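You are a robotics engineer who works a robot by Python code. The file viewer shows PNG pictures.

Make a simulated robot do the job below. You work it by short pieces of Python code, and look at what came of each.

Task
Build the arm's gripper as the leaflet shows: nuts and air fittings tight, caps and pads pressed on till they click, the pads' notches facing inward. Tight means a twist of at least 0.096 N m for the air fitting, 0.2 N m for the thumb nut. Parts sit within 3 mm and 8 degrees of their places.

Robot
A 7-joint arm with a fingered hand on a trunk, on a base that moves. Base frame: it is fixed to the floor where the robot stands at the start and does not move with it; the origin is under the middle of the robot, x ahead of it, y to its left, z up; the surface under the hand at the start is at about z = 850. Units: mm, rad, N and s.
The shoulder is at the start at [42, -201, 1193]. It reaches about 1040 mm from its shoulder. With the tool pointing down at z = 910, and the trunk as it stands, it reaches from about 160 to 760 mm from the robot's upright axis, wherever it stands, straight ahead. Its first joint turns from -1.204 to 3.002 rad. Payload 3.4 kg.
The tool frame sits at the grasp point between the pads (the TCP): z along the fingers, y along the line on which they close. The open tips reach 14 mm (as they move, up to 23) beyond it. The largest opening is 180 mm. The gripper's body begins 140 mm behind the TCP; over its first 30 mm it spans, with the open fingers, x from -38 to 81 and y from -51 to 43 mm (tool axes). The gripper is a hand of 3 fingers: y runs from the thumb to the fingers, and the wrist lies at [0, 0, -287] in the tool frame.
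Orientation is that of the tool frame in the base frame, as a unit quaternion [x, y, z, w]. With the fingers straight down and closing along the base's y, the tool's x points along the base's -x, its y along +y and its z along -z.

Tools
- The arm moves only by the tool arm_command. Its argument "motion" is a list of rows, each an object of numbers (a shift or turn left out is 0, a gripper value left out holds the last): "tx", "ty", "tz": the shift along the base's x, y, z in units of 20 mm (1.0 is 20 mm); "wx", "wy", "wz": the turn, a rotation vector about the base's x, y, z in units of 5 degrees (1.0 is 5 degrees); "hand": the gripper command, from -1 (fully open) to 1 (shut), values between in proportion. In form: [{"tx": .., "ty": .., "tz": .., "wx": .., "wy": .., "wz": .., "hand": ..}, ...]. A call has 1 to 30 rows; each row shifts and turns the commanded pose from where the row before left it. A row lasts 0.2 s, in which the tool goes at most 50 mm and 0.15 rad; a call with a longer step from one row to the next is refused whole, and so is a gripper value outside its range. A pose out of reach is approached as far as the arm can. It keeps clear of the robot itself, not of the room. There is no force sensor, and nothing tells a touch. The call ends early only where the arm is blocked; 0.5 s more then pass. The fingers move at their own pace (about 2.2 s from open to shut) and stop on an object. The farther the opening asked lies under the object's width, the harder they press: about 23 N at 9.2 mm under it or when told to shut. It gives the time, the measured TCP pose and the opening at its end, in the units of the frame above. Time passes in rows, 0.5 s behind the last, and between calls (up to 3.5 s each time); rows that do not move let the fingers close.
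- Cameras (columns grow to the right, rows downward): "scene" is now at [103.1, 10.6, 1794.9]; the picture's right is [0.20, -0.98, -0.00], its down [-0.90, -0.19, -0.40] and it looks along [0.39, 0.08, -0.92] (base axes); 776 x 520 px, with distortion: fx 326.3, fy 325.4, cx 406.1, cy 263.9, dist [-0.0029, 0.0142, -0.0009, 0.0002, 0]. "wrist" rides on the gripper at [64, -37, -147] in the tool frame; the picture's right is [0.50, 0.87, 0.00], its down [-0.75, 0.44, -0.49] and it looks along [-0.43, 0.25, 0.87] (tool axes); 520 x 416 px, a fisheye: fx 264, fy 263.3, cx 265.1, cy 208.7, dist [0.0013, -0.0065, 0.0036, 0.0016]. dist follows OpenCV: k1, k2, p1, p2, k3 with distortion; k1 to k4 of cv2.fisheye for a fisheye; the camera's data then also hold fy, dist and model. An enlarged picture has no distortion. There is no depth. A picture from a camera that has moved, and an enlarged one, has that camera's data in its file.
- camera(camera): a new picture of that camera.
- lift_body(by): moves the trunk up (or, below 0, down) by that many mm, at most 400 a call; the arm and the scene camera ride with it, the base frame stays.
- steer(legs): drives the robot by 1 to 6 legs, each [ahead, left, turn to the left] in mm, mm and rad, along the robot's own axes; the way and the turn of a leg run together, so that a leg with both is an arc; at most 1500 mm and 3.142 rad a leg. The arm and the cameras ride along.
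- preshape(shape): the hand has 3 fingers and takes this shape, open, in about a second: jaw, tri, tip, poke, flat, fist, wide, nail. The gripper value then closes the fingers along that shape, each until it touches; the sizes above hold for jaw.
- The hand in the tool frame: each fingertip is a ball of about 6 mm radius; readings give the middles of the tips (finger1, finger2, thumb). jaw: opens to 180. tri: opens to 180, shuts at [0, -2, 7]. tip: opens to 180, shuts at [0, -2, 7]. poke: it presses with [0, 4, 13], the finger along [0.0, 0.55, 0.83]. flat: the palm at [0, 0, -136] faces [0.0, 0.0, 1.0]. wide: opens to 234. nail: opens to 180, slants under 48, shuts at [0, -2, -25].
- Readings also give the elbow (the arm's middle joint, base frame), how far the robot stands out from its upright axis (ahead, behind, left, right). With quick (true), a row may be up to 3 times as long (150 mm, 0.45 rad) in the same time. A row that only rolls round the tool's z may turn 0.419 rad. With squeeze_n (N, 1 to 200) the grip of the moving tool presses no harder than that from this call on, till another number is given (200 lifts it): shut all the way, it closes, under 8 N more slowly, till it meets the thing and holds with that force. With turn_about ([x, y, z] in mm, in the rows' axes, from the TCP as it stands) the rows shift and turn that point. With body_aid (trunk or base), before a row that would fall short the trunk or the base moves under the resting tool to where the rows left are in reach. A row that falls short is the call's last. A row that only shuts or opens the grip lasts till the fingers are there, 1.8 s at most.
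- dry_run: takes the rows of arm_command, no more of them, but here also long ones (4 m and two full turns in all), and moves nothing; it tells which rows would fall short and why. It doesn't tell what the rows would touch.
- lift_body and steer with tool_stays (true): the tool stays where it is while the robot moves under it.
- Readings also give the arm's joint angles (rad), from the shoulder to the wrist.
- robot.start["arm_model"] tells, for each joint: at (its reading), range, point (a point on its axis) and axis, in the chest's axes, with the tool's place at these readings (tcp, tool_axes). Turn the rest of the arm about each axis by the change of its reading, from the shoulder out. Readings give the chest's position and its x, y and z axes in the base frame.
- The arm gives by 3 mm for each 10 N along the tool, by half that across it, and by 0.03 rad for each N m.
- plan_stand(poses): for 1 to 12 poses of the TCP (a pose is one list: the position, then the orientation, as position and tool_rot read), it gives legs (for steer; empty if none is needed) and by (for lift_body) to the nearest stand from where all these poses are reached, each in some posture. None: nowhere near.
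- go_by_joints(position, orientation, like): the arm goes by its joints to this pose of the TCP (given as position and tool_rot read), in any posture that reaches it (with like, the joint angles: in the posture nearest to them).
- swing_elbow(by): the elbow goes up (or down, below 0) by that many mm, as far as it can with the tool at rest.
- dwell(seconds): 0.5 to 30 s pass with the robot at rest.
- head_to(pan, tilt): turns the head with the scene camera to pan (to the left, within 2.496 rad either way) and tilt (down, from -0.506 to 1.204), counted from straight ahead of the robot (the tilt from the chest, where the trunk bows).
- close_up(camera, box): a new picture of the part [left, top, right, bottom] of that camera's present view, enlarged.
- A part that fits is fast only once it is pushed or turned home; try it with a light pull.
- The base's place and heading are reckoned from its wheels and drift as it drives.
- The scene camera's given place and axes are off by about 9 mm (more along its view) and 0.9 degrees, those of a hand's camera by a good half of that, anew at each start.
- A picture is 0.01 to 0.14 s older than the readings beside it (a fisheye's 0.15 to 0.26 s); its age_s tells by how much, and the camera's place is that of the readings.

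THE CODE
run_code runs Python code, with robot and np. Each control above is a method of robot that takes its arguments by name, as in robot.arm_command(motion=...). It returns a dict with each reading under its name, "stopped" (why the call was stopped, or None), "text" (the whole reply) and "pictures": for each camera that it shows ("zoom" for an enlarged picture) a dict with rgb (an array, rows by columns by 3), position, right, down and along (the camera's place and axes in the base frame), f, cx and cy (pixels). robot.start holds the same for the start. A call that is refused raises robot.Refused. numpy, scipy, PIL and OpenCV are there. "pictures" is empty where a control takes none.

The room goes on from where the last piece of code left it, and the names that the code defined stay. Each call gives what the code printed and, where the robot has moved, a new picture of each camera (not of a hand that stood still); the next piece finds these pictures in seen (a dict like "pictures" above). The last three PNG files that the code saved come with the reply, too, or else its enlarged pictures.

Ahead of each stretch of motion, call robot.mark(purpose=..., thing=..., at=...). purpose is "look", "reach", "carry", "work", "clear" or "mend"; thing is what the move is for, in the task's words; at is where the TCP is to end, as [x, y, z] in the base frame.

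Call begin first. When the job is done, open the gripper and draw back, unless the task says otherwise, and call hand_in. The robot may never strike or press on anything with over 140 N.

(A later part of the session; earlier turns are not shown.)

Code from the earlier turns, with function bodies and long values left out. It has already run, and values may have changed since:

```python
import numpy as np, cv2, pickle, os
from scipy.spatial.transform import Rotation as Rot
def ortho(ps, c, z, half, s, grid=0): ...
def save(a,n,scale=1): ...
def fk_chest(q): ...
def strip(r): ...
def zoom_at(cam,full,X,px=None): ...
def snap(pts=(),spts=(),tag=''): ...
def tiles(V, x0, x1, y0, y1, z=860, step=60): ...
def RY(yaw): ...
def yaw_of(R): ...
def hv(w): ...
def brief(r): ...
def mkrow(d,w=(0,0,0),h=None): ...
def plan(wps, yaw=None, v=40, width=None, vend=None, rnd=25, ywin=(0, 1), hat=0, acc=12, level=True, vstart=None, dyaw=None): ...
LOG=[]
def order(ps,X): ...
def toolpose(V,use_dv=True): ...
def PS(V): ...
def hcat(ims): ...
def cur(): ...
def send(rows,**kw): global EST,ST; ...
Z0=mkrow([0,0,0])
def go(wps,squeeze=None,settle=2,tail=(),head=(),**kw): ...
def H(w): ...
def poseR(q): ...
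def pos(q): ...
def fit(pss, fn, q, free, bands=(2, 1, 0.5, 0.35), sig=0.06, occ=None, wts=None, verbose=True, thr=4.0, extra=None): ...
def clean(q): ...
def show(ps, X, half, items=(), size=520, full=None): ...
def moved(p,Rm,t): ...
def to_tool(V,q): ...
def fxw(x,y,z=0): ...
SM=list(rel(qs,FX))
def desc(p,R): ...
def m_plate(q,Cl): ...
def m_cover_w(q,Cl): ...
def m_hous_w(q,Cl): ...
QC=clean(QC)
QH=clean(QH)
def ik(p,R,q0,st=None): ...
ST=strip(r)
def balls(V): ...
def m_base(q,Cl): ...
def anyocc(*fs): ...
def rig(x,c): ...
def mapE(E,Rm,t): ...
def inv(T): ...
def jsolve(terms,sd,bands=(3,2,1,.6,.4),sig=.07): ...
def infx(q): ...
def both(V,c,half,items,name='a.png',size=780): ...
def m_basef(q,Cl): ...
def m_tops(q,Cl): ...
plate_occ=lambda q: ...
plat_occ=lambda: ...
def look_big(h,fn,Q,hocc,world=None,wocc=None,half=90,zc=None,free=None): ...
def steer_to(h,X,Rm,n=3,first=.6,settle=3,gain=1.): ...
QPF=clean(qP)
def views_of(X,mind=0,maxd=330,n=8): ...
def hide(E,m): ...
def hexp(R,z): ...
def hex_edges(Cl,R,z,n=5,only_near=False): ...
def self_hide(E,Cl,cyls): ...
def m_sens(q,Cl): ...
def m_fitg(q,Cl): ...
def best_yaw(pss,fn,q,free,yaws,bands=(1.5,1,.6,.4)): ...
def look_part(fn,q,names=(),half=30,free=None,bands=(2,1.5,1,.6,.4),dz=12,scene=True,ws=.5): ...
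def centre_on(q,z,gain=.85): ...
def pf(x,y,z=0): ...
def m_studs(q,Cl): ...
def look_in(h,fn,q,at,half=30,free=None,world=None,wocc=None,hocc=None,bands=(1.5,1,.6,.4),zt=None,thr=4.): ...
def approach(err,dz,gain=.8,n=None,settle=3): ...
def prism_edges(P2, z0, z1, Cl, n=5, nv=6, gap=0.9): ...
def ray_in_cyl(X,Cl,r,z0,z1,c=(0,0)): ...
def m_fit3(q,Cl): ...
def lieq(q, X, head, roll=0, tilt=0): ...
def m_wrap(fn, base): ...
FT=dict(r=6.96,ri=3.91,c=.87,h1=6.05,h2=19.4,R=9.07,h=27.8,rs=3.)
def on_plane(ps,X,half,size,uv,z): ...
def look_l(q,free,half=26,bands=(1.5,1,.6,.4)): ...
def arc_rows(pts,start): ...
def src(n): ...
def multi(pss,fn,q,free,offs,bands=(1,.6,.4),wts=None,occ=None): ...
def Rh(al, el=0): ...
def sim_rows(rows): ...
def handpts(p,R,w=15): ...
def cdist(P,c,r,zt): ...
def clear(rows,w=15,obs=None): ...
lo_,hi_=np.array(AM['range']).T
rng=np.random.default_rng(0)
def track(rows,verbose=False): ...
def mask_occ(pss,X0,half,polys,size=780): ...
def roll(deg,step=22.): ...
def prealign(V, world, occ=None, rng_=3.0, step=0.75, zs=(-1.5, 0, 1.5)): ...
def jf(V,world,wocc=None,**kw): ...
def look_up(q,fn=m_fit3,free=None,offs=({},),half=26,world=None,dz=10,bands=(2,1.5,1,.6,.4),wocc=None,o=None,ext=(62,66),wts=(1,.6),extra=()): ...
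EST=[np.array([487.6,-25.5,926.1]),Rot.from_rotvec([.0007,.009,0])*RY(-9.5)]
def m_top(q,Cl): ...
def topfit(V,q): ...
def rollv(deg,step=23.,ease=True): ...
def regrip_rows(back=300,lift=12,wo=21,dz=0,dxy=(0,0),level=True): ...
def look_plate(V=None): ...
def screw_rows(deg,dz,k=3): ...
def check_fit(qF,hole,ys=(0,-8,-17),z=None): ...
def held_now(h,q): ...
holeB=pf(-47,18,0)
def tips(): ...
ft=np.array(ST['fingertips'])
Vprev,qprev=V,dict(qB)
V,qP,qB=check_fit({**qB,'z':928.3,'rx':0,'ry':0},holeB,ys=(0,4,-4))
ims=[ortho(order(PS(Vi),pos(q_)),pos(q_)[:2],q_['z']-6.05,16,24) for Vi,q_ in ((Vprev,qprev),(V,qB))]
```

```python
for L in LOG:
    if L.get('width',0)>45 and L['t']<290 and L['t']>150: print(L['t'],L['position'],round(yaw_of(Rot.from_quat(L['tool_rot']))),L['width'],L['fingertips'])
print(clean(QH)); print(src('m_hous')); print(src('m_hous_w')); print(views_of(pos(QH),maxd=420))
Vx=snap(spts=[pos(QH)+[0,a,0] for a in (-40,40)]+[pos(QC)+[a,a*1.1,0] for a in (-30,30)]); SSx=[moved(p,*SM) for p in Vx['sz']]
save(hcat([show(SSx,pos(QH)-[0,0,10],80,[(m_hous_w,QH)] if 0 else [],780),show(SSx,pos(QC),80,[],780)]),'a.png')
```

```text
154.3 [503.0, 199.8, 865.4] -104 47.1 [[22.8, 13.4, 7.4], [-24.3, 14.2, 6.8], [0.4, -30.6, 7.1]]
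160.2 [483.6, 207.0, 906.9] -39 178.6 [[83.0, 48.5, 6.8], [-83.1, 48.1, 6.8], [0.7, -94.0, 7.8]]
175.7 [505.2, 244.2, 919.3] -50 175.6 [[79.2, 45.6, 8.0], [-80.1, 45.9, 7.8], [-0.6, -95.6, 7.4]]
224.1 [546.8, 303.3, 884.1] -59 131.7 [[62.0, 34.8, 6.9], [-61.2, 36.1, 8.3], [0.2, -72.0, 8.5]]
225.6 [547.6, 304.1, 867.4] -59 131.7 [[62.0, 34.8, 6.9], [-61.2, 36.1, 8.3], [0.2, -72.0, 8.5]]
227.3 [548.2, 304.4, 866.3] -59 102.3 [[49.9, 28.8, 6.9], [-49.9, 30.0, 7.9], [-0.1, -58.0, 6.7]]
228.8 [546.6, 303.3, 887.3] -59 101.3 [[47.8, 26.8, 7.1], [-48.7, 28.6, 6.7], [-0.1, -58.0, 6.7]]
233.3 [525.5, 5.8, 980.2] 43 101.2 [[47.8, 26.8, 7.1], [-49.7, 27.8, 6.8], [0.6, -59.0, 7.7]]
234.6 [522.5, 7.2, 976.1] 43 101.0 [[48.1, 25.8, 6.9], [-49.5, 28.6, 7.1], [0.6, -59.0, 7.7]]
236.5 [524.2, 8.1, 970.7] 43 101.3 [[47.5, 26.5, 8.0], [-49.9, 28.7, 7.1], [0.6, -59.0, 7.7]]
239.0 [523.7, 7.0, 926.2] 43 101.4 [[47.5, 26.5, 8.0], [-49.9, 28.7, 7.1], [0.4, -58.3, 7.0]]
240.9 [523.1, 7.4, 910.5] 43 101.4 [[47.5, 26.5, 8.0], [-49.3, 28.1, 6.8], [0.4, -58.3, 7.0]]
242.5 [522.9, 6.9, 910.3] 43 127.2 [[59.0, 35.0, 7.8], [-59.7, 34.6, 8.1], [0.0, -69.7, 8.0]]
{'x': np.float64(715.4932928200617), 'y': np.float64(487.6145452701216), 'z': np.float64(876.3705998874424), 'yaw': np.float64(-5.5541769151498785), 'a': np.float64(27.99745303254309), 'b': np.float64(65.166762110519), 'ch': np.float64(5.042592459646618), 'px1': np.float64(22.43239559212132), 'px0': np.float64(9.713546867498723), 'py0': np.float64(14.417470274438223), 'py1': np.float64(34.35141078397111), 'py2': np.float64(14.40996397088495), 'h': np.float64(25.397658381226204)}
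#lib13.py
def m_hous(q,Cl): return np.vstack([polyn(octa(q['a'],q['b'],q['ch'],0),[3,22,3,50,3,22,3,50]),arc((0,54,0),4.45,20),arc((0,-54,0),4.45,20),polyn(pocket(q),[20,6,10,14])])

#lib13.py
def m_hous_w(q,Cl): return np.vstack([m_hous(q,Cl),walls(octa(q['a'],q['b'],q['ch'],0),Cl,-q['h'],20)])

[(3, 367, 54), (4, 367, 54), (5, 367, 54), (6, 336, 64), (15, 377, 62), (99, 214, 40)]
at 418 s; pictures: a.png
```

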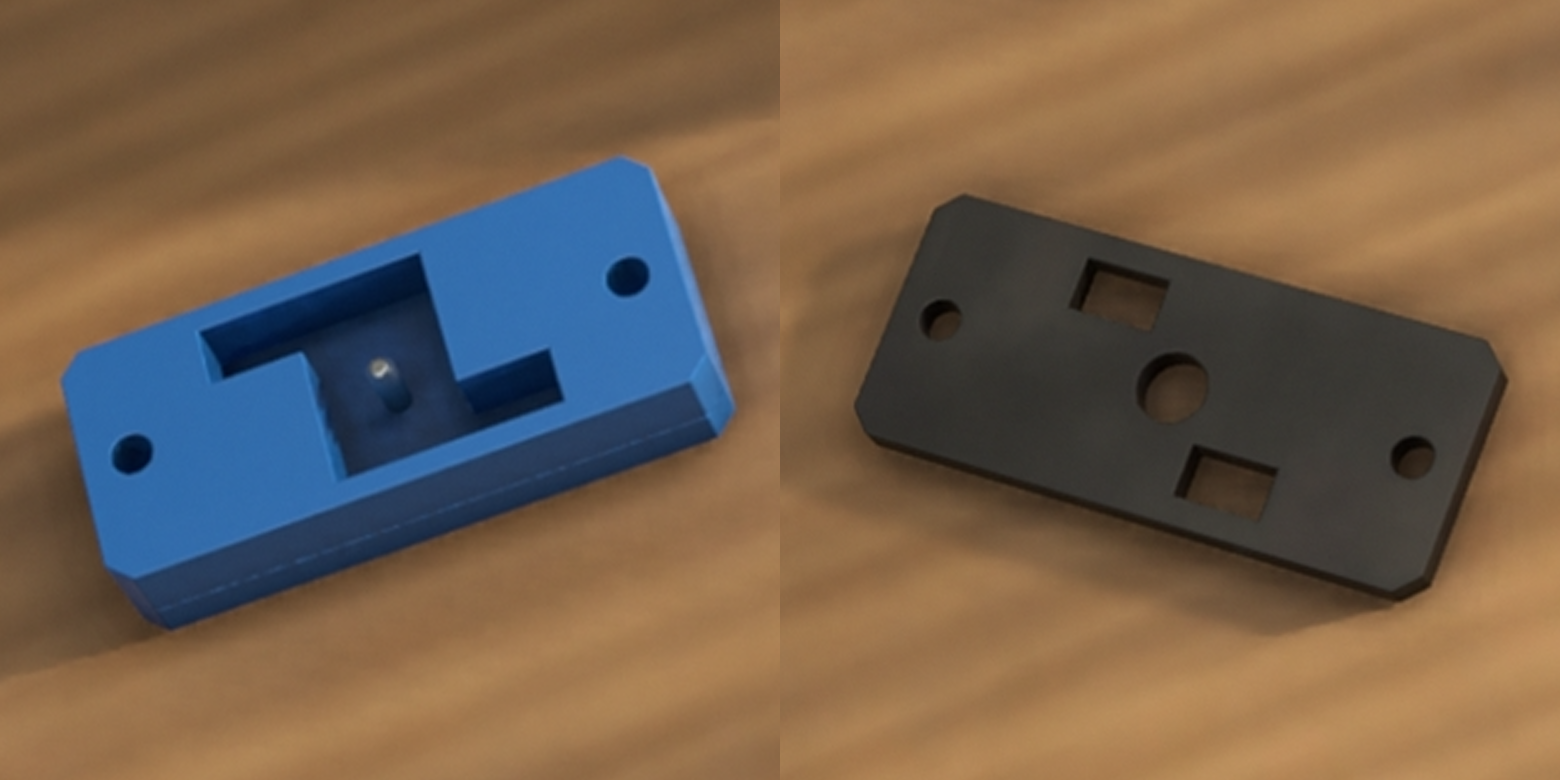

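```python
robot.mark(purpose='clear',thing='second air fitting',at=list(map(float,EST[0]+[0,0,60])))
r=send([H(24),Z0,mkrow([0,0,5]),mkrow([0,0,14])],squeeze_n=14)
yH=QH['yaw']-90; ux=poseR(QH)[:,0]; g=pos(QH)+ux*12.5; g[2]=876.5
robot.mark(purpose='reach',thing='blue housing',at=list(map(float,g)))
kw=dict(yaw=yH,v=46,acc=11,vend=4,width=100,hat=.15,ywin=(.08,.8),rnd=45)
wps=[EST[0]+[0,0,50],[585,320,990],g+[0,0,70],g]
rows=plan(wps,**kw); print(len(rows),robot.dry_run(motion=rows[:30])['text'][:30])
r=go(wps,settle=3,**kw); tips()
c=pos(QH); V=snap(spts=[c+[0,a,0] for a in (-40,40)]+[pos(QC)+[a,a*1.1,0] for a in (-30,30)]); tiles(V,c[0]-35,c[0]+35,c[1]-72,c[1]+72,z=c[2],step=70); tiles(V,510,630,460,600,z=857,step=70)
e0=EST[0].copy(); jf(V,[(m_hous_w,QH),(m_cover_w,QC)],None,ss=(2,2,.5,.6,.6,1)); print('tool',desc(*toolpose(V)),EST[0]-e0,'housing in tool',to_tool(V,QH)[0])
both(V,c-[0,0,10],85,[(m_hous_w,QH)])
```

```text
t 419.9 pos [488.7, 10.7, 944.9] yaw 178.1 lean(mrad) 6 -2 w 24.2 q [-0.204, 1.876, 0.225, 2.155, 1.773, -1.358, 2.248] stopped None
   read-est [ 1.64 -0.89 -0.78] rot [-2.23  0.32 -3.48]
19 would fall short: row 12, 13, 
t 423.1 pos [624.7, 361.4, 978.9] yaw -113.4 lean(mrad) 6 -1 w 100.0 q [-1.157, 2.562, 1.337, 1.836, 1.827, -1.459, 1.621] stopped None
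   read-est [-103.23 -125.    102.4 ] rot [  -0.28   -5.67 -311.72]
w 100.0 r [57.06 56.28 56.9 ] az [ 29.62 149.93 -89.6 ] z [6.6 7.7 7.7] [1.396, -4.538]
prealign [-0.15  0.2  -0.7 ] 4.06
 inl ['322/408 0.08', '526/617 0.08'] x [-0.56 -0.37  0.37  0.5  -1.71  1.36] sd [0.28 0.32 0.11 1.17 0.93 0.37] scene [-0.31  0.57  0.25  0.02 -0.01 -0.01]
tool [625.59 360.59 980.03] yaw -113.33 tilt [-1.39 -7.27] [-102.35 -125.82  103.53] housing in tool [152.08  31.51 104.13]
at 423 s; pictures: scene, wrist, a.png
```

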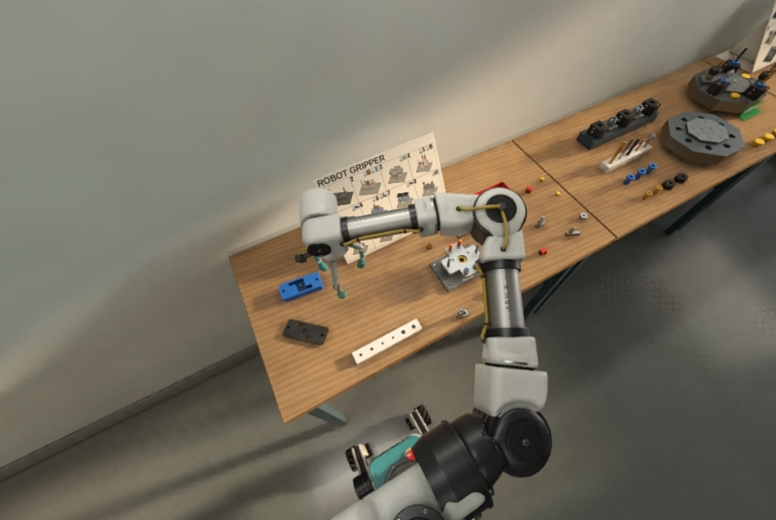

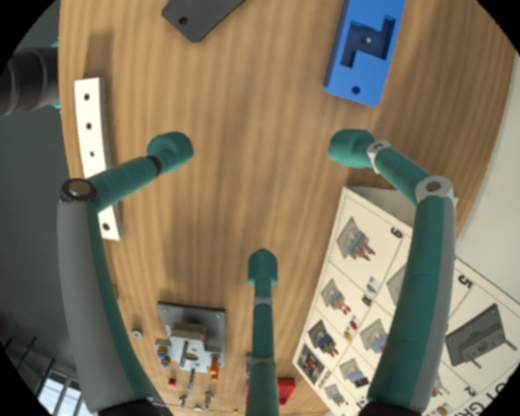

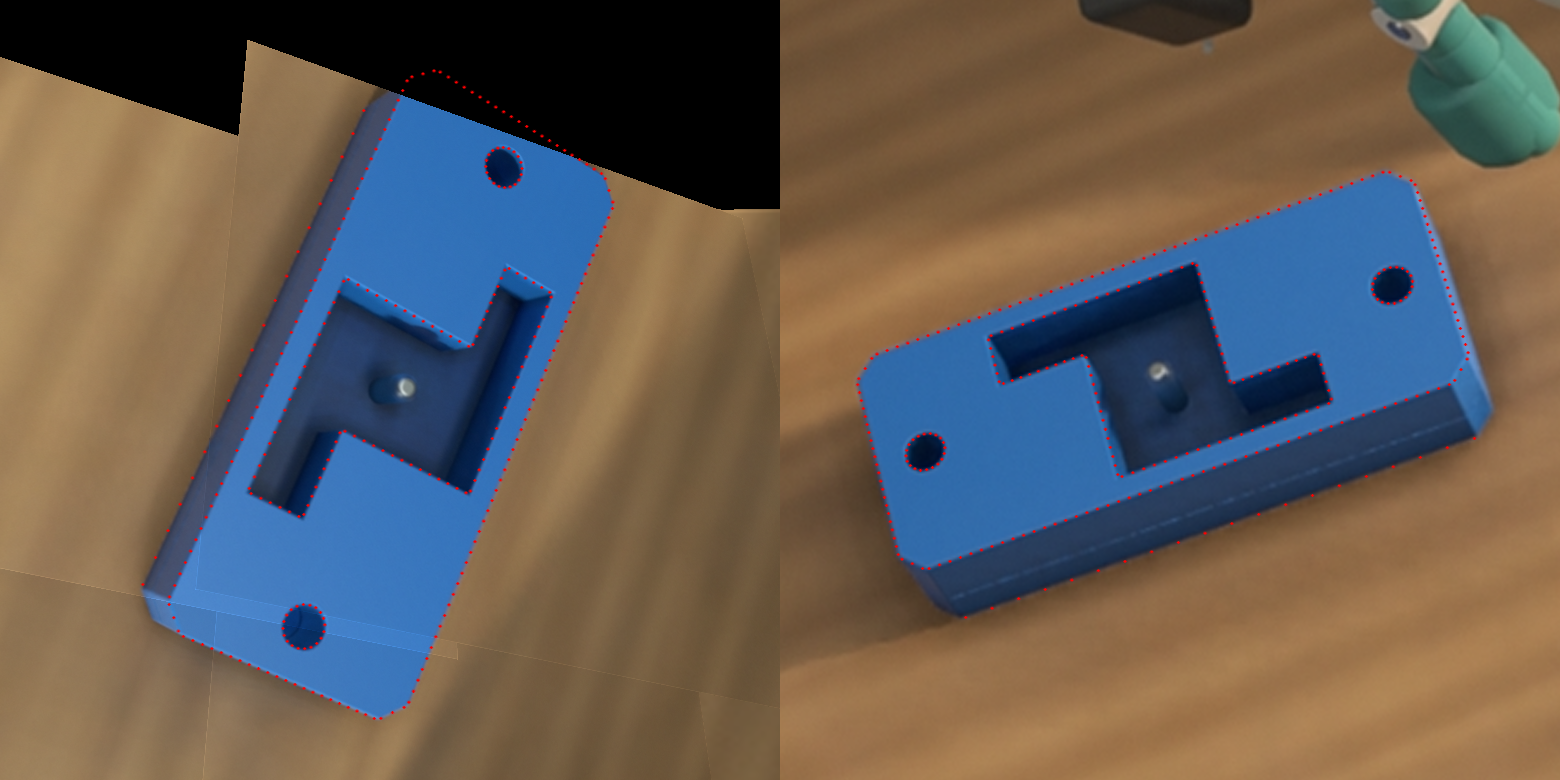

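```python
print(r['text'][:600]); print(ST['elbow'])
_send0=send
def send(rows,check=True,**kw):
    global ST,EST
    for i in range(0,len(rows),30):
        part=rows[i:i+30]
        if check:
            t=robot.dry_run(motion=part)['text']
            if 'every row' not in t: raise RuntimeError('dry run: '+t[:400])
        r=robot.arm_command(motion=part,**kw); ST=strip(r); LOG.append(ST); brief(r)
        p,R=cur()
        for w in part:
            p=p+20*np.array([w.get('tx',0),w.get('ty',0),w.get('tz',0)]); R=Rot.from_rotvec(np.radians(5)*np.array([w.get('wx',0),w.get('wy',0),w.get('wz',0)]))*R
        EST=[p,R]; e=np.array(r['position'])-p; print('   read-est',e,'rot',(Rot.from_quat(r['tool_rot'])*R.inv()).as_rotvec()*1e3)
        if r['stopped'] or 'short' in r['text'] or np.linalg.norm(e)>25:
            print(r['text'][:500]); EST=[np.array(r['position'],float),Rot.from_quat(r['tool_rot'])]; raise RuntimeError('stopped')
    return r
sol=[]
for k in range(40):
    qq=lo_+(hi_-lo_)*rng.random(7)
    for _ in range(3): qq,e,el=ik(EST[0],EST[1],qq)
    if e<.3 and qq[5]<0 and qq[4]>0: sol.append((min((qq-lo_).min(),(hi_-qq).min()),qq,el[3]))
for s in sorted(sol,key=lambda s:s[2][2]): print('  ',round(s[0],2),np.round(s[1],2),np.round(s[2]))
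kw=dict(yaw=yH,v=40,acc=11,vend=4,ywin=(0,.7),rnd=45); wps=[g+[0,0,70],g]
print(robot.dry_run(motion=plan(wps,**kw))['text'][:500])
```

```text
t: 423.1
position: [624.7, 361.4, 978.9]
tool_rot: [0.836, 0.549, 0.002, 0.002]
width: 100.0
shape: jaw
fingertips: [[49.6, 28.2, 6.6], [-48.7, 28.2, 7.7], [0.4, -56.9, 7.7]]
joint angles: [-1.157, 2.562, 1.337, 1.836, 1.827, -1.459, 1.621]
elbow: [402.1, 69.6, 1301.0]
out of reach, approached as far as the arm can: row 12 (row 12: joint 1, 2 at its end (1 is at the shoulder); short by 12.0 mm and 0.035 rad)
joints allow a turn about the tool's z of: [1.396, -4.538]
trunk travel left (down, up): [-300.0, 242.0]
robot x, y, heading: [36.1, 453.9, 0.002]
stands out: [659.0, 266.0, 260.0, 463.0]

[402.1, 69.6, 1301.0]
   0.0 [ 1.39  0.51 -1.05  1.83  1.43 -2.01  1.64] [ 424.   88. 1120.]
   0.0 [ 1.39  0.51 -1.05  1.83  1.43 -2.01  1.64] [ 424.   88. 1120.]
   0.05 [ 1.43  0.53 -1.1   1.83  1.47 -1.96  1.65] [ 424.   81. 1134.]
   0.07 [ 1.46  0.54 -1.14  1.83  1.49 -1.93  1.65] [ 423.   77. 1143.]
   0.34 [ 1.75  0.6  -1.51  1.83  1.68 -1.66  1.64] [ 415.   59. 1230.]
   0.0 [-1.15  2.57  1.32  1.82  1.83 -1.45  1.61] [ 404.   67. 1301.]
   0.0 [-1.15  2.57  1.32  1.82  1.83 -1.45  1.61] [ 404.   67. 1301.]
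   0.0 [-1.15  2.57  1.32  1.82  1.83 -1.45  1.61] [ 404.   67. 1301.]
   0.0 [-1.15  2.57  1.32  1.82  1.83 -1.45  1.61] [ 404.   67. 1301.]
   0.0 [-1.15  2.57  1.32  1.82  1.83 -1.45  1.61] [ 404.   67. 1301.]
   0.0 [-1.15  2.57  1.32  1.82  1.83 -1.45  1.61] [ 404.   67. 1301.]
   0.0 [-1.15  2.57  1.32  1.82  1.83 -1.45  1.61] [ 404.   67. 1301.]
would fall short: row 1, 2, 3, 4, 5, 6, 7, 9 (row 1: joint 1, 2 at its end (1 is at the shoulder); short by 4.0 mm and 0.0 rad; another posture of the arm reaches the last pose; with body_aid the robot looks for a place from which the rows are in reach)
fingertips at the last pose, as now bent (base frame): [[759.0, 534.0, 867.0], [749.0, 436.0, 866.0], [669.0, 494.0, 867.0]]
at 423 s; pictures: scene, wrist
```

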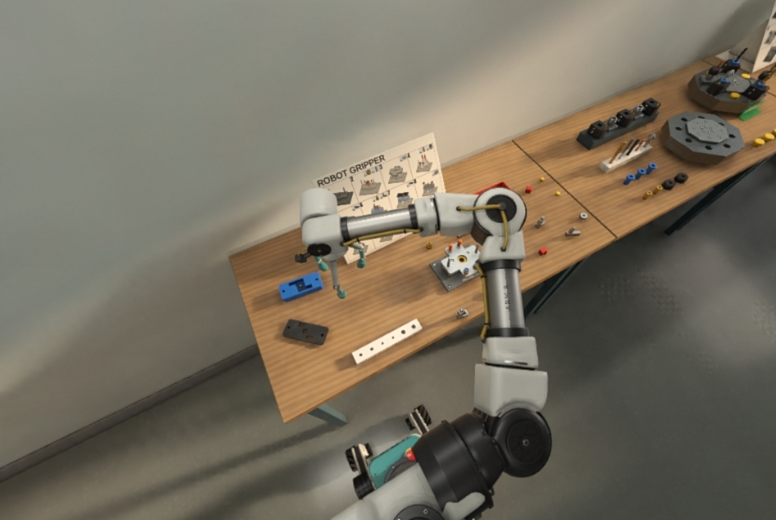

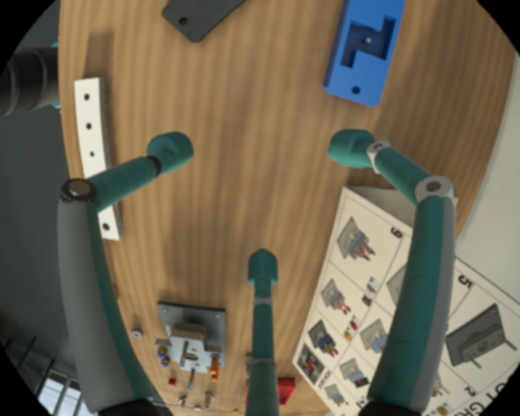

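```python
def best_margin(p,R,q0,dxy=(0,0),n=25):
    st=dict(ST); st['chest position']=list(np.array(ST['chest position'])+[dxy[0],dxy[1],0]); best=(-1,None)
    for k in range(n):
        qq=np.clip(np.array(q0)+rng.normal(0,.35,7)*(k>0),lo_+.01,hi_-.01)
        for _ in range(3): qq,e,el=ik(np.array(p,float),R,qq,st)
        m=min((qq-lo_).min(),(hi_-qq).min())
        if e<.4 and m>best[0] and (qq[1]>1.57)==(q0[1]>1.57): best=(round(m,2),np.round(qq,2),np.round(el[3]))
    return best
q0=np.array([-.8,2.3,.9,1.6,1.8,-1.2,1.3])
for dy in (130,170,210,250):
    print(dy,best_margin(g,RY(yH),q0,(0,dy),12),best_margin(g+[0,0,110],RY(yH),q0,(0,dy),12)[0],best_margin([546,-7,935],RY(-90),np.array([-.5,1.9,.5,1.6,1.7,-1.3,.3]),(0,dy),8)[:2])
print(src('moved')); print(SM, ST['head pan, tilt'])
```

```text
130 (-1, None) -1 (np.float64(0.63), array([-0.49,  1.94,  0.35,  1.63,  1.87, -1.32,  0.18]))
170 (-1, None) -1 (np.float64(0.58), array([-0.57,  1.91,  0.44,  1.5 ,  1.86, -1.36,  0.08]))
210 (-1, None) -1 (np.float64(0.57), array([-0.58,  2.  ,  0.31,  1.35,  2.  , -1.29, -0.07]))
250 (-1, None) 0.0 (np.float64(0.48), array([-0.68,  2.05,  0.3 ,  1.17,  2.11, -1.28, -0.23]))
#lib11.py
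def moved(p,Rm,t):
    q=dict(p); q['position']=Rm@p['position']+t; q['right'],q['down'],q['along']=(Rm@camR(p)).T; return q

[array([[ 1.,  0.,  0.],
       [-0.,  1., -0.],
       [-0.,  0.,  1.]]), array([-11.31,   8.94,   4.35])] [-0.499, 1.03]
at 423 s; pictures: none, as the robot has not moved
```

```python
Rc=np.array(ST['chest axes']).T; pc=np.array(ST['chest position'])
def fkw(q):
    pp,RR,J=fk_chest(q); return pc+Rc@pp,Rot.from_matrix(Rc@RR),pc+J@Rc.T
qa=np.array(ST['joint angles']); print(fkw(qa)[0])
for P1 in ([470,120,1020],[500,180,1020],[520,230,1020],[540,280,1020],[580,330,1020]):
    qb=np.array([1.75,1.0,-1.7,2.2,1.6,-1.5,1.0])
    for _ in range(4): qb,e,el=ik(np.array(P1,float),RY(yH),qb)
    path=np.array([fkw(qa+(qb-qa)*t)[0] for t in np.linspace(0,1,21)]); a,b=path[0],path[-1]; u=(b-a)/np.linalg.norm(b-a); s=np.clip((path-a)@u,0,np.linalg.norm(b-a)); dev=np.linalg.norm(path-a-s[:,None]*u,axis=1)
    print(P1,np.round(qb,2),round(e,1),'dev',round(dev.max()),'zmin',round(path[:,2].min()),np.round(path[2::4]).tolist())
```

```text
[622.07 362.54 982.15]
[470, 120, 1020] [ 1.96  1.33 -1.56  2.29  1.84 -1.76  1.09] 0.0 dev 229 zmin 982 [[636.0, 216.0, 1046.0], [551.0, -18.0, 1132.0], [447.0, -94.0, 1086.0], [437.0, -25.0, 1011.0], [464.0, 86.0, 1003.0]]
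[500, 180, 1020] [ 1.96  1.16 -1.58  2.25  1.85 -1.71  1.2 ] 0.0 dev 271 zmin 982 [[638.0, 209.0, 1045.0], [551.0, -24.0, 1118.0], [463.0, -79.0, 1057.0], [471.0, 22.0, 989.0], [497.0, 149.0, 998.0]]
[520, 230, 1020] [ 1.96  1.02 -1.59  2.2   1.85 -1.67  1.29] 0.0 dev 311 zmin 975 [[639.0, 204.0, 1045.0], [552.0, -30.0, 1107.0], [476.0, -66.0, 1035.0], [497.0, 60.0, 976.0], [520.0, 201.0, 996.0]]
[540, 280, 1020] [ 1.95  0.88 -1.6   2.13  1.84 -1.65  1.36] 0.0 dev 359 zmin 963 [[641.0, 198.0, 1045.0], [553.0, -37.0, 1098.0], [489.0, -56.0, 1015.0], [521.0, 95.0, 963.0], [541.0, 251.0, 994.0]]
[580, 330, 1020] [ 1.92  0.72 -1.6   1.98  1.82 -1.63  1.36] 0.0 dev 424 zmin 944 [[645.0, 189.0, 1046.0], [557.0, -54.0, 1088.0], [505.0, -59.0, 991.0], [555.0, 120.0, 944.0], [578.0, 297.0, 989.0]]
at 423 s; pictures: none, as the robot has not moved
```

```python
P1=np.array([455,70,1035.]); qb=np.array([1.7,1.35,-1.6,2.25,1.6,-1.5,1.0])
for _ in range(4): qb,e,el=ik(P1,RY(yH),qb)
path=np.array([fkw(qa+(qb-qa)*t)[0] for t in np.linspace(0,1,21)]); a,b=path[0],path[-1]; u=(b-a)/np.linalg.norm(b-a); s=np.clip((path-a)@u,0,np.linalg.norm(b-a)); dev=np.linalg.norm(path-a-s[:,None]*u,axis=1)
print(np.round(qb,2),np.round(el[3]),round(dev.max()),np.round(path[::2]).tolist())
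assert dev.max()<195
def by_joints(p,R,like):
    global ST,EST
    off=EST[0]-np.array(ST['position']); r=robot.go_by_joints(position=list(map(float,p)),orientation=list(map(float,R.as_quat())),like=list(map(float,like))); ST=strip(r); LOG.append(ST); brief(r)
    EST=[np.array(r['position'],float),Rot.from_quat(r['tool_rot'])]; return r
robot.mark(purpose='mend',thing='blue housing',at=list(map(float,P1)))
r=by_joints(P1,RY(yH),qb); print(ST['elbow'])
```

```text
[ 1.9   1.44 -1.44  2.26  1.85 -1.84  0.97] [ 162. -127. 1218.] 194 [[622.0, 363.0, 982.0], [637.0, 221.0, 1048.0], [610.0, 91.0, 1110.0], [554.0, -11.0, 1145.0], [491.0, -78.0, 1145.0], [442.0, -105.0, 1116.0], [417.0, -97.0, 1076.0], [416.0, -63.0, 1041.0], [429.0, -15.0, 1022.0], [444.0, 34.0, 1021.0], [455.0, 70.0, 1035.0]]
t 430.0 pos [453.9, 68.3, 1034.8] yaw -95.6 lean(mrad) -4 4 w 100.0 q [1.461, 1.412, -0.963, 2.271, 1.836, -1.916, 0.998] stopped None
[170.7, -126.6, 1197.3]
at 430 s; pictures: scene, wrist
```

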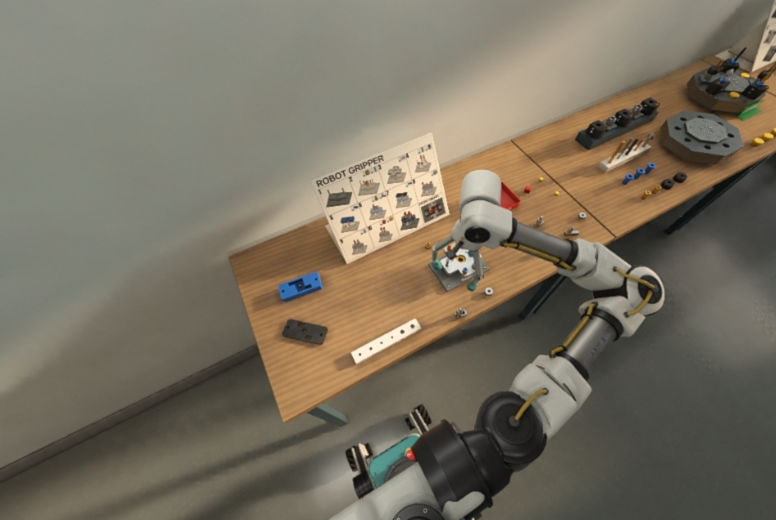

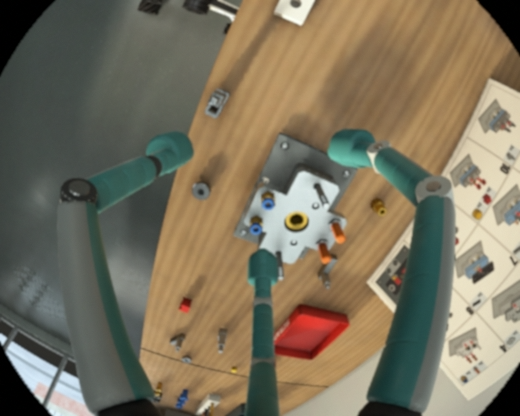

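```python
V,qP=look_plate(); VA=V
for X in ([655,43,870],[645,-88,860],[645,-65,860],[645,-110,870],[388,80,865],[386,91,895],[413,-40,860]): V['wz'].append(zoom_at('wrist',V['w'],X))
for hh,y in ((pf(-47,-18,19.4),49.5),(pf(-47,18,19.4),59.5)):
    q=multi([PS(V)],m_fit3,{**FT,'h':27.7,'x':hh[0],'y':hh[1],'z':hh[2],'yaw':y},dict(x=.5,y=.5,z=.5,yaw=8),[dict(yaw=a) for a in (0,20,40)])
both(V,pos(QPF),80,[(m_plate,qP)])
kw=dict(yaw=yH,v=46,acc=11,vend=4,rnd=45); wps=[[600,340,990],g+[0,0,70],g]
robot.mark(purpose='reach',thing='blue housing',at=list(map(float,g)))
r=go(wps,settle=3,**kw); tips()
c=pos(QH); V=snap(spts=[c+[0,a,0] for a in (-40,40)]+[pos(QC)+[a,a*1.1,0] for a in (-30,30)]); tiles(V,c[0]-35,c[0]+35,c[1]-72,c[1]+72,z=c[2],step=70); tiles(V,510,630,460,600,z=857,step=70)
e0=EST[0].copy(); jf(V,[(m_hous_w,QH),(m_cover_w,QC)],None,ss=(2,2,.5,.6,.6,1)); print('tool',desc(*toolpose(V)),EST[0]-e0,'housing in tool',to_tool(V,QH)[0])
both(V,c-[0,0,10],85,[(m_hous_w,QH)]+balls(V),name='b.png')
```

```text
prealign [ 0.2  -1.55 -2.1 ] 1.69
 inl ['68/109 0.10', '34/126 0.09'] x [-0.08  0.14  0.29  0.27 -0.35 -0.43] sd [0.38 0.39 0.32 1.07 1.09 0.93] scene [-0.14 -0.05 -0.04  0.    0.01 -0.  ]
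tool [ 454.55   68.26 1034.17] yaw -95.63 tilt [3.13 3.81]
x=534.66(0.06) y=-6.98(0.07) z=907.95(0.16) yaw=0.53(0.04) rx=-10.92(1.29) ry=7.99(1.88) | inl ['241/432 0.09', '90/432 0.10']
[-0.06  0.14 -0.35]
x=487.75(0.10) y=-25.68(0.25) z=927.59(0.39) yaw=49.90(0.66) | inl ['69/140 0.09']
x=487.25(0.11) y=10.67(0.22) z=927.26(0.42) yaw=59.33(0.95) | inl ['59/140 0.08']
t 434.1 pos [728.2, 488.7, 877.4] yaw -95.6 lean(mrad) 1 -1 w 100.0 q [1.536, 0.141, -1.471, 1.203, 1.438, -1.611, 1.155] stopped None
   read-est [0.27 2.3  0.9 ] rot [-1.48 -1.34 -0.65]
w 100.0 r [57.06 56.28 56.9 ] az [ 29.62 149.93 -89.6 ] z [6.6 7.7 7.7] [1.92, -4.014]
prealign [ 0.55 -0.85 -0.7 ] 3.27
 inl ['435/589 0.08', '486/578 0.08'] x [-0.28  0.02 -0.38 -0.97 -0.86  0.01] sd [0.11 0.13 0.08 0.72 0.53 0.34] scene [0.21 0.1  0.02 0.06 0.07 0.23]
tool [730.03 487.99 876.7 ] yaw -95.57 tilt [-2.12 -1.38] [2.09 1.58 0.2 ] housing in tool [ -1.78 -14.43   0.31]
at 434 s; pictures: scene, wrist, a.png, b.png
```

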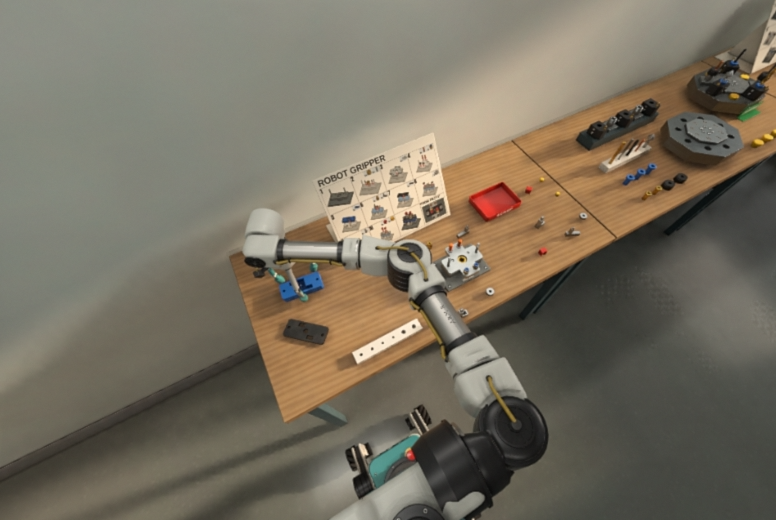

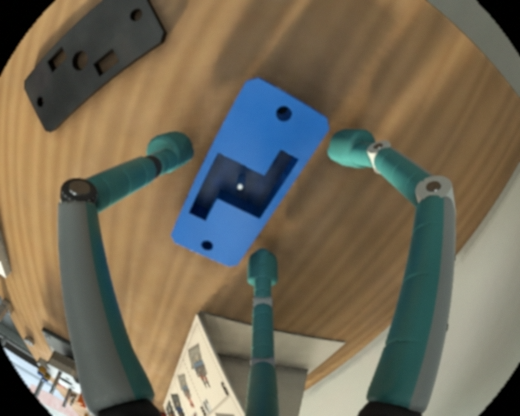

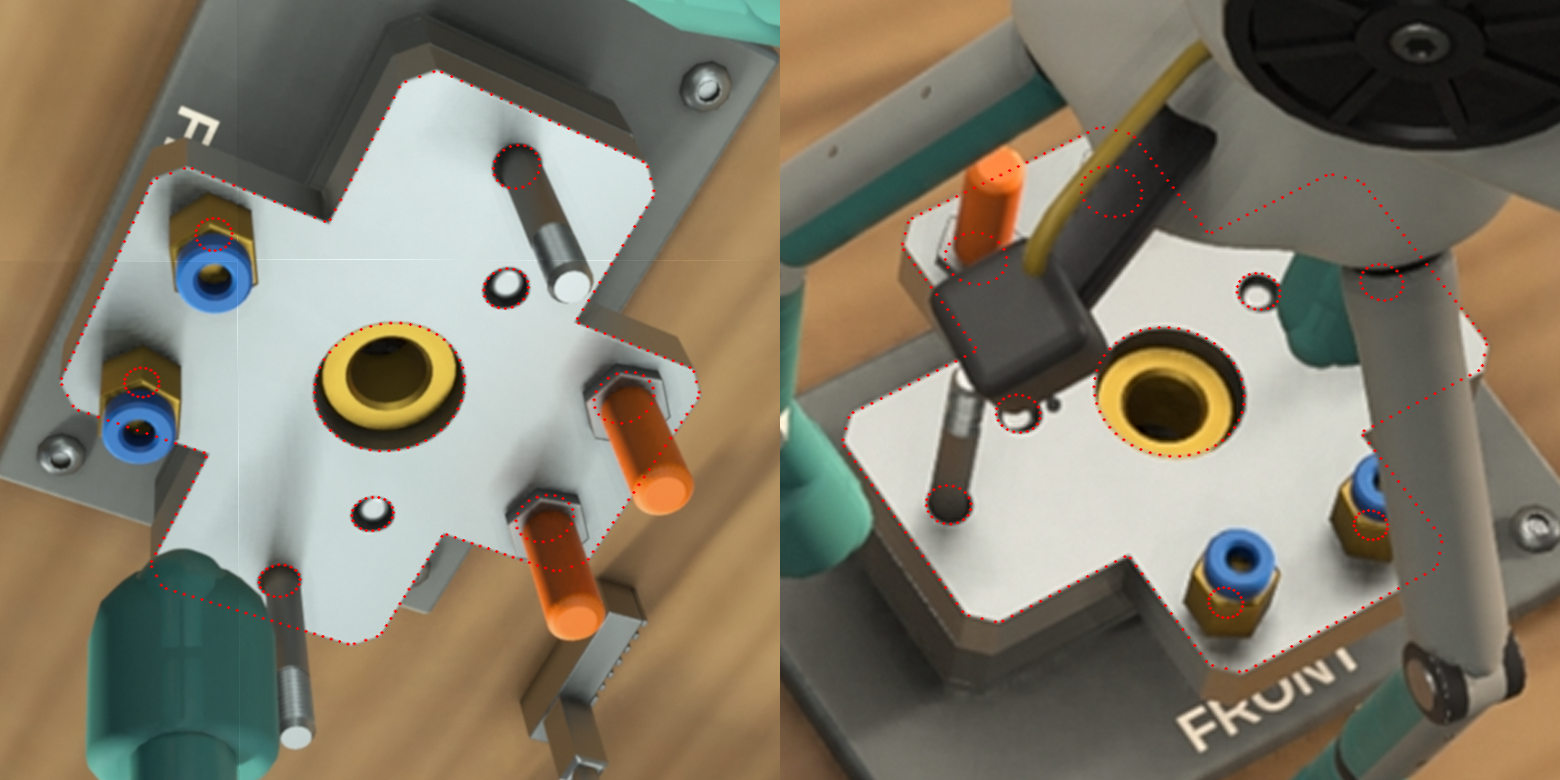

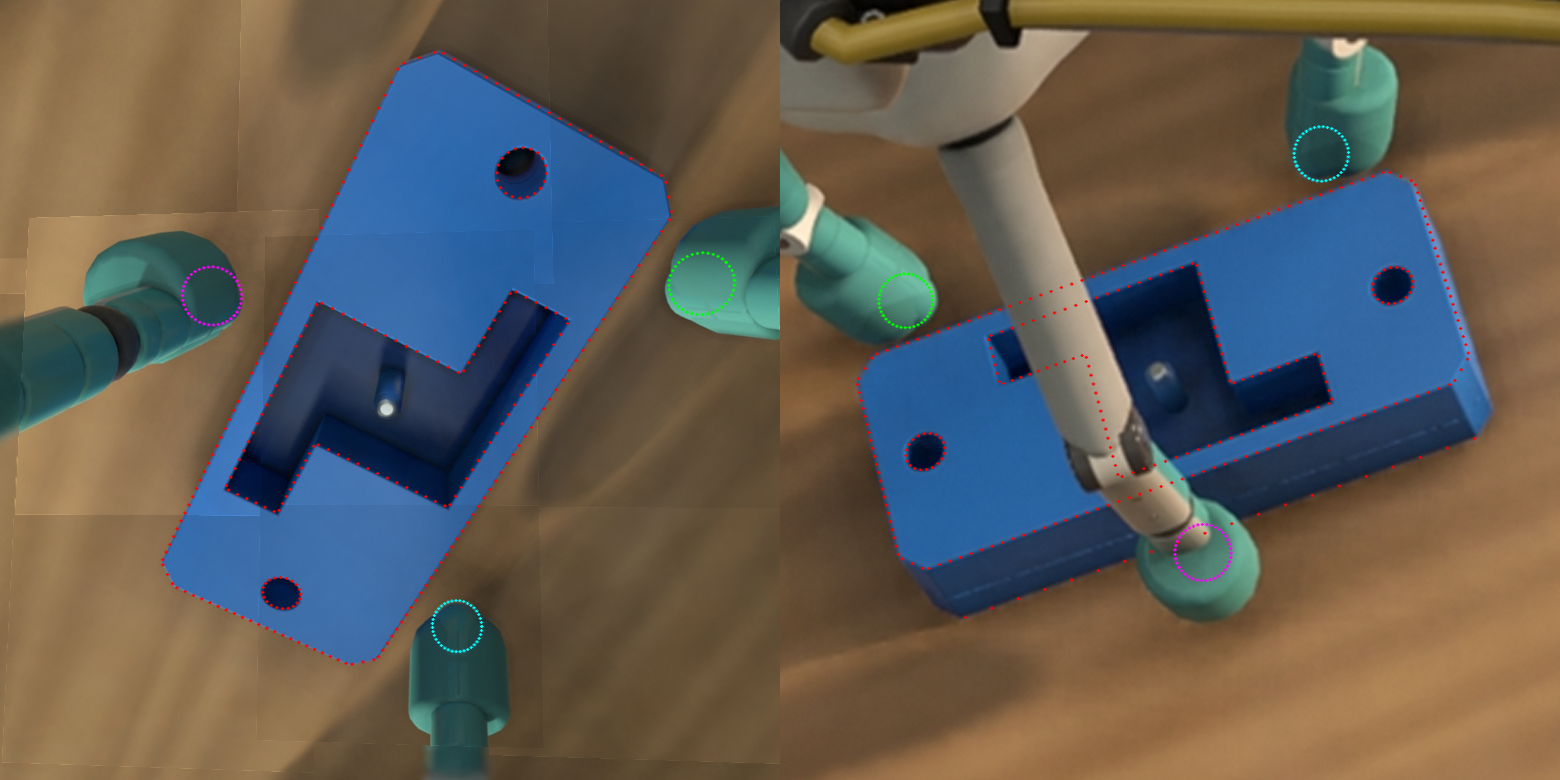

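```python
QPF.update(x=534.7,y=-7.05,z=908.3,yaw=.5)
d=EST[1].apply([-1.7,-2.9,1.3])
r=send([mkrow(d/2),mkrow(d/2,h=hv(86)),Z0,H(0),Z0,Z0],squeeze_n=14); tips(); print(ST['fingertips'])
robot.mark(purpose='carry',thing='blue housing',at=list(map(float,fxw(11,0,38))))
r=send([mkrow([0,0,2]),mkrow([0,0,4]),mkrow([0,0,4]),Z0,Z0],squeeze_n=14); tips(); print(ST['fingertips'])
c=pos(QH)+[0,0,10]; V=snap(spts=[c+[0,a,0] for a in (-40,40)]+[pos(QC)+[a,a*1.1,0] for a in (-30,30)]); tiles(V,c[0]-35,c[0]+35,c[1]-72,c[1]+72,z=c[2],step=70); tiles(V,510,630,460,600,z=857,step=70)
Q=fit([PS(V)],m_hous_w,{**clean(QH),'z':c[2],'x':c[0]+1,'y':c[1]+1},dict(x=3,y=3,z=3,yaw=2,rx=40,ry=40),bands=(4,3,2,1,.5,.35)); hH=to_tool(V,Q); print(hH[0],Rot.from_matrix(hH[1]@(RY(-90).as_matrix().T).T).as_rotvec())
V['SS']=[moved(p,*SM) for p in V['sz']]; both(V,c-[0,0,10],85,[(m_hous_w,Q)]+balls(V))
```

```text
t 436.3 pos [726.7, 485.0, 875.0] yaw -95.6 lean(mrad) 1 -1 w 65.1 q [1.531, 0.152, -1.471, 1.222, 1.436, -1.611, 1.162] stopped None
   read-est [-0.28 -1.57 -0.4 ] rot [ 0.64  0.04 -0.32]
w 65.1 r [30.86 29.69 44.6 ] az [ 37.76 140.47 -89.74] z [4.9 5.4 6.8] [1.92, -4.014]
[[24.4, 18.9, 4.9], [-22.9, 18.9, 5.4], [0.2, -44.6, 6.8]]
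t 437.5 pos [725.6, 487.3, 885.8] yaw -95.6 lean(mrad) 3 -0 w 64.0 q [1.541, 0.157, -1.463, 1.236, 1.442, -1.627, 1.171] stopped None
   read-est [-1.38  0.73  0.4 ] rot [ 1.99 -1.44 -0.31]
w 64.0 r [28.68 26.5  47.  ] az [ 33.19 142.05 -90.24] z [6.1 6.3 6.8] [2.094, -4.014]
[[24.0, 15.7, 6.1], [-20.9, 16.3, 6.3], [-0.2, -47.0, 6.8]]
x=716.59(0.05) y=489.46(0.05) z=888.36(0.19) yaw=-5.37(0.12) rx=8.87(2.83) ry=-3.08(4.58) | inl ['98/456 0.09']
[ 1.05 -9.99 -1.84] [-0.    0.01 -0.  ]
at 438 s; pictures: scene, wrist, a.png
```

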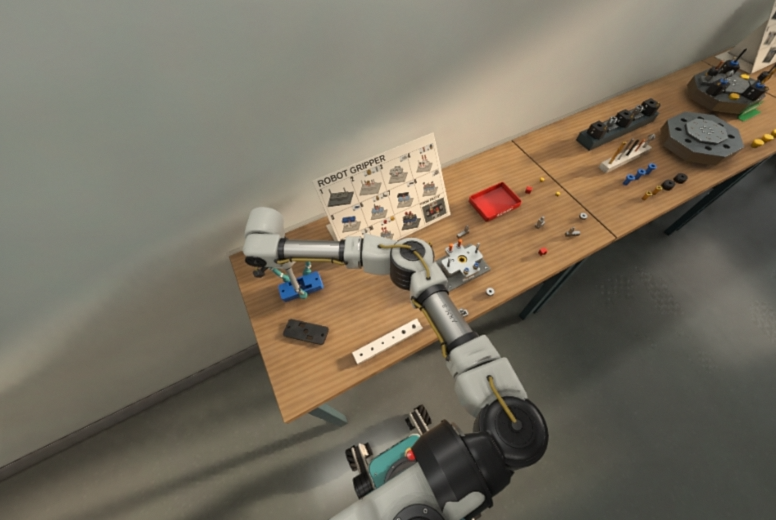

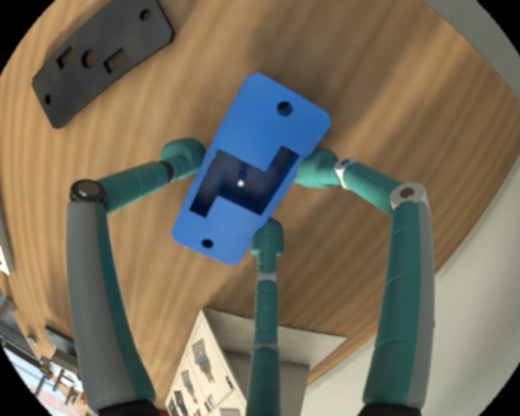

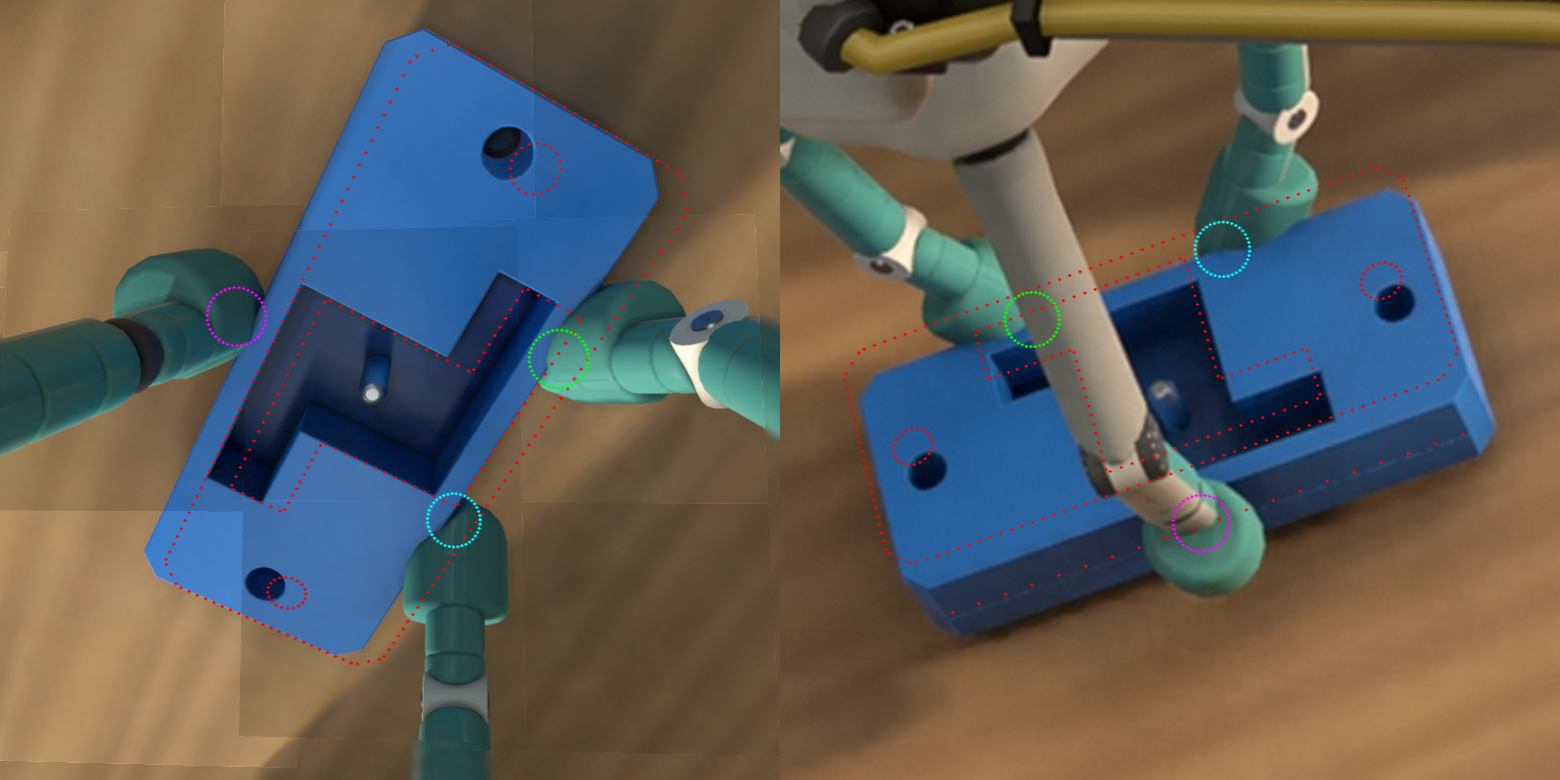

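```python
V['dv']=None; jf(V,[(m_cover_w,QC)],None,ss=(.3,.3,.3,.2,.2,.2)); print(desc(*toolpose(V)))
c=EST[0]+EST[1].apply([0,-15.7,0])
Q=multi([PS(V),V['SS']],m_hous_w,{**clean(QH),'z':c[2],'x':c[0],'y':c[1]},dict(x=3,y=3,z=3,yaw=2,rx=40,ry=40),[dict(z=z) for z in (-3,0,2)],bands=(3,2,1,.5,.35),wts=[1,.6]); hH=to_tool(V,Q); print(hH[0])
both(V,c-[0,0,10],85,[(m_hous_w,Q)]+balls(V))
```

```text
prealign [ 0.9  -0.85 -2.1 ] 2.43
 inl ['235/307 0.09', '252/309 0.08'] x [-0.38 -0.11 -0.92 -0.78  0.15 -0.33] sd [0.2  0.24 0.25 1.09 1.27 0.77] scene [ 0.02 -0.02  0.01 -0.    0.    0.01]
[726.9  486.33 883.56] yaw -95.65 tilt [-4.08 -0.16]
x=711.75(0.02) y=488.86(0.03) z=884.74(0.07) yaw=-5.36(0.03) rx=-1.67(1.23) ry=-3.87(2.32) | inl ['197/456 0.09', '201/456 0.09']
[  1.02 -15.33  -1.19]
at 438 s; pictures: a.png
```

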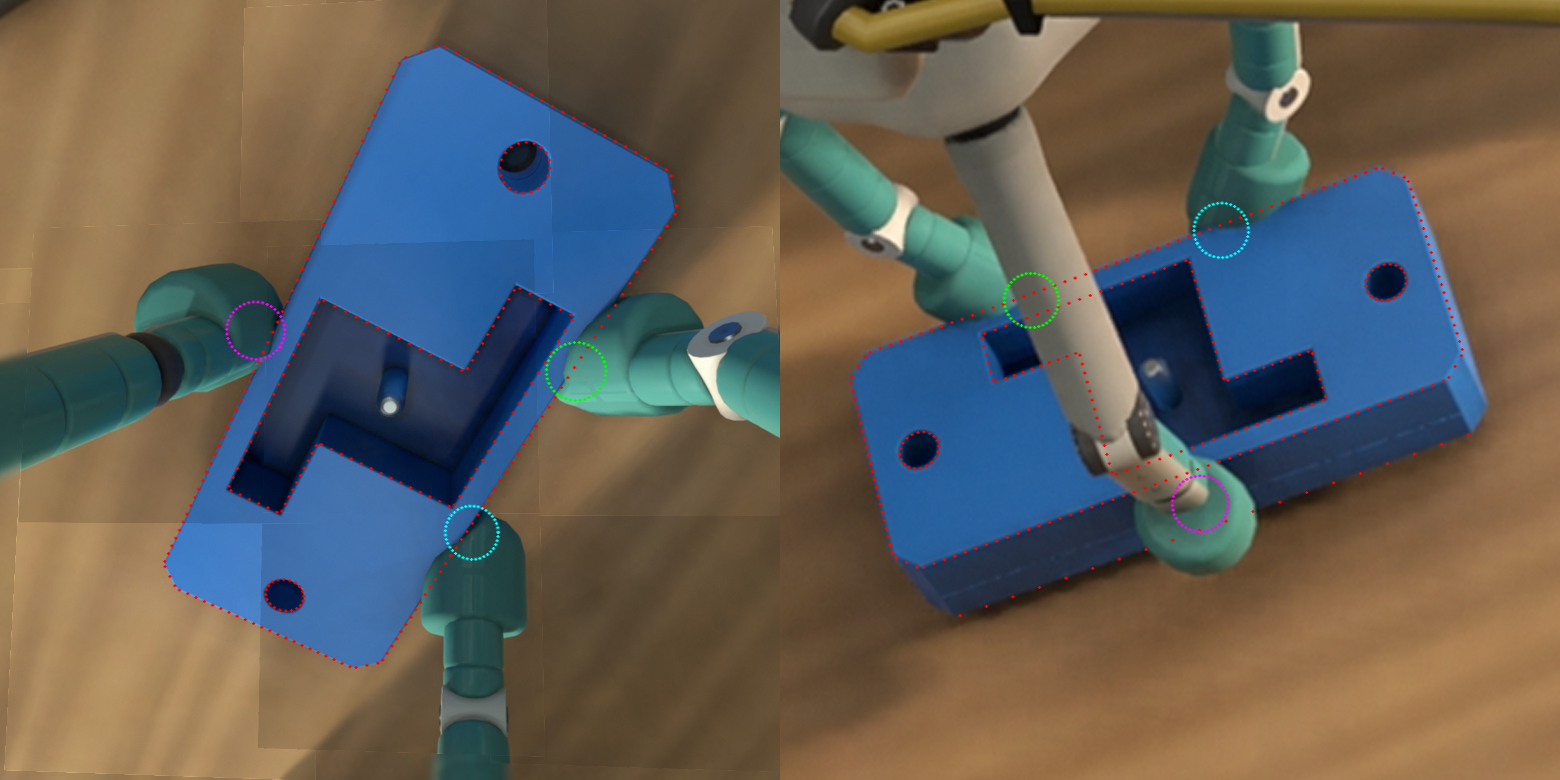

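```python
r=send([H(48),Z0,Z0,Z0],squeeze_n=14); tips(); print(ST['fingertips'])
c=pos(Q); V=snap(spts=[c+[0,a,0] for a in (-40,40)]+[pos(QC)+[a,a*1.1,0] for a in (-30,30)]); tiles(V,c[0]-35,c[0]+35,c[1]-72,c[1]+72,z=c[2],step=70); tiles(V,510,630,460,600,z=857,step=70)
jf(V,[(m_cover_w,QC)],None,ss=(.3,.3,.3,.2,.2,.2)); print(desc(*toolpose(V)))
Q=multi([PS(V),V['SS']],m_hous_w,Q,dict(x=3,y=3,z=3,yaw=2,rx=40,ry=40),[dict(z=z,x=x) for z in (-8,-3,0) for x in (0,3)],bands=(3,2,1,.5,.35),wts=[1,.6]); hH=to_tool(V,Q); print(hH[0])
both(V,c-[0,0,10],85,[(m_hous_w,Q)]+balls(V))
```

```text
t 438.5 pos [725.5, 487.5, 885.7] yaw -95.6 lean(mrad) 3 -0 w 64.3 q [1.541, 0.157, -1.463, 1.236, 1.442, -1.627, 1.171] stopped None
   read-est [-1.4   1.17  2.14] rot [ 3.94 -2.66  1.01]
w 64.3 r [28.68 26.5  47.  ] az [ 33.19 142.05 -90.24] z [6.1 6.3 6.8] [2.094, -4.014]
[[24.0, 15.7, 6.1], [-20.9, 16.3, 6.3], [-0.2, -47.0, 6.8]]
prealign [ 0.2 -1.2 -2.1] 2.54
 inl ['230/306 0.09', '256/309 0.08'] x [ 0.43  0.27  0.36 -0.97  0.57 -0.33] sd [0.2  0.24 0.25 1.08 1.28 0.77] scene [-0.04  0.03  0.   -0.    0.    0.01]
[726.83 486.52 884.74] yaw -95.64 tilt [-4.41  0.47]
x=711.10(0.02) y=489.05(0.03) z=885.23(0.07) yaw=-5.41(0.03) rx=-10.76(1.22) ry=-4.69(2.68) | inl ['206/456 0.07', '162/456 0.11']
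[  0.96 -15.91  -0.49]
at 439 s; pictures: scene, wrist, a.png
```

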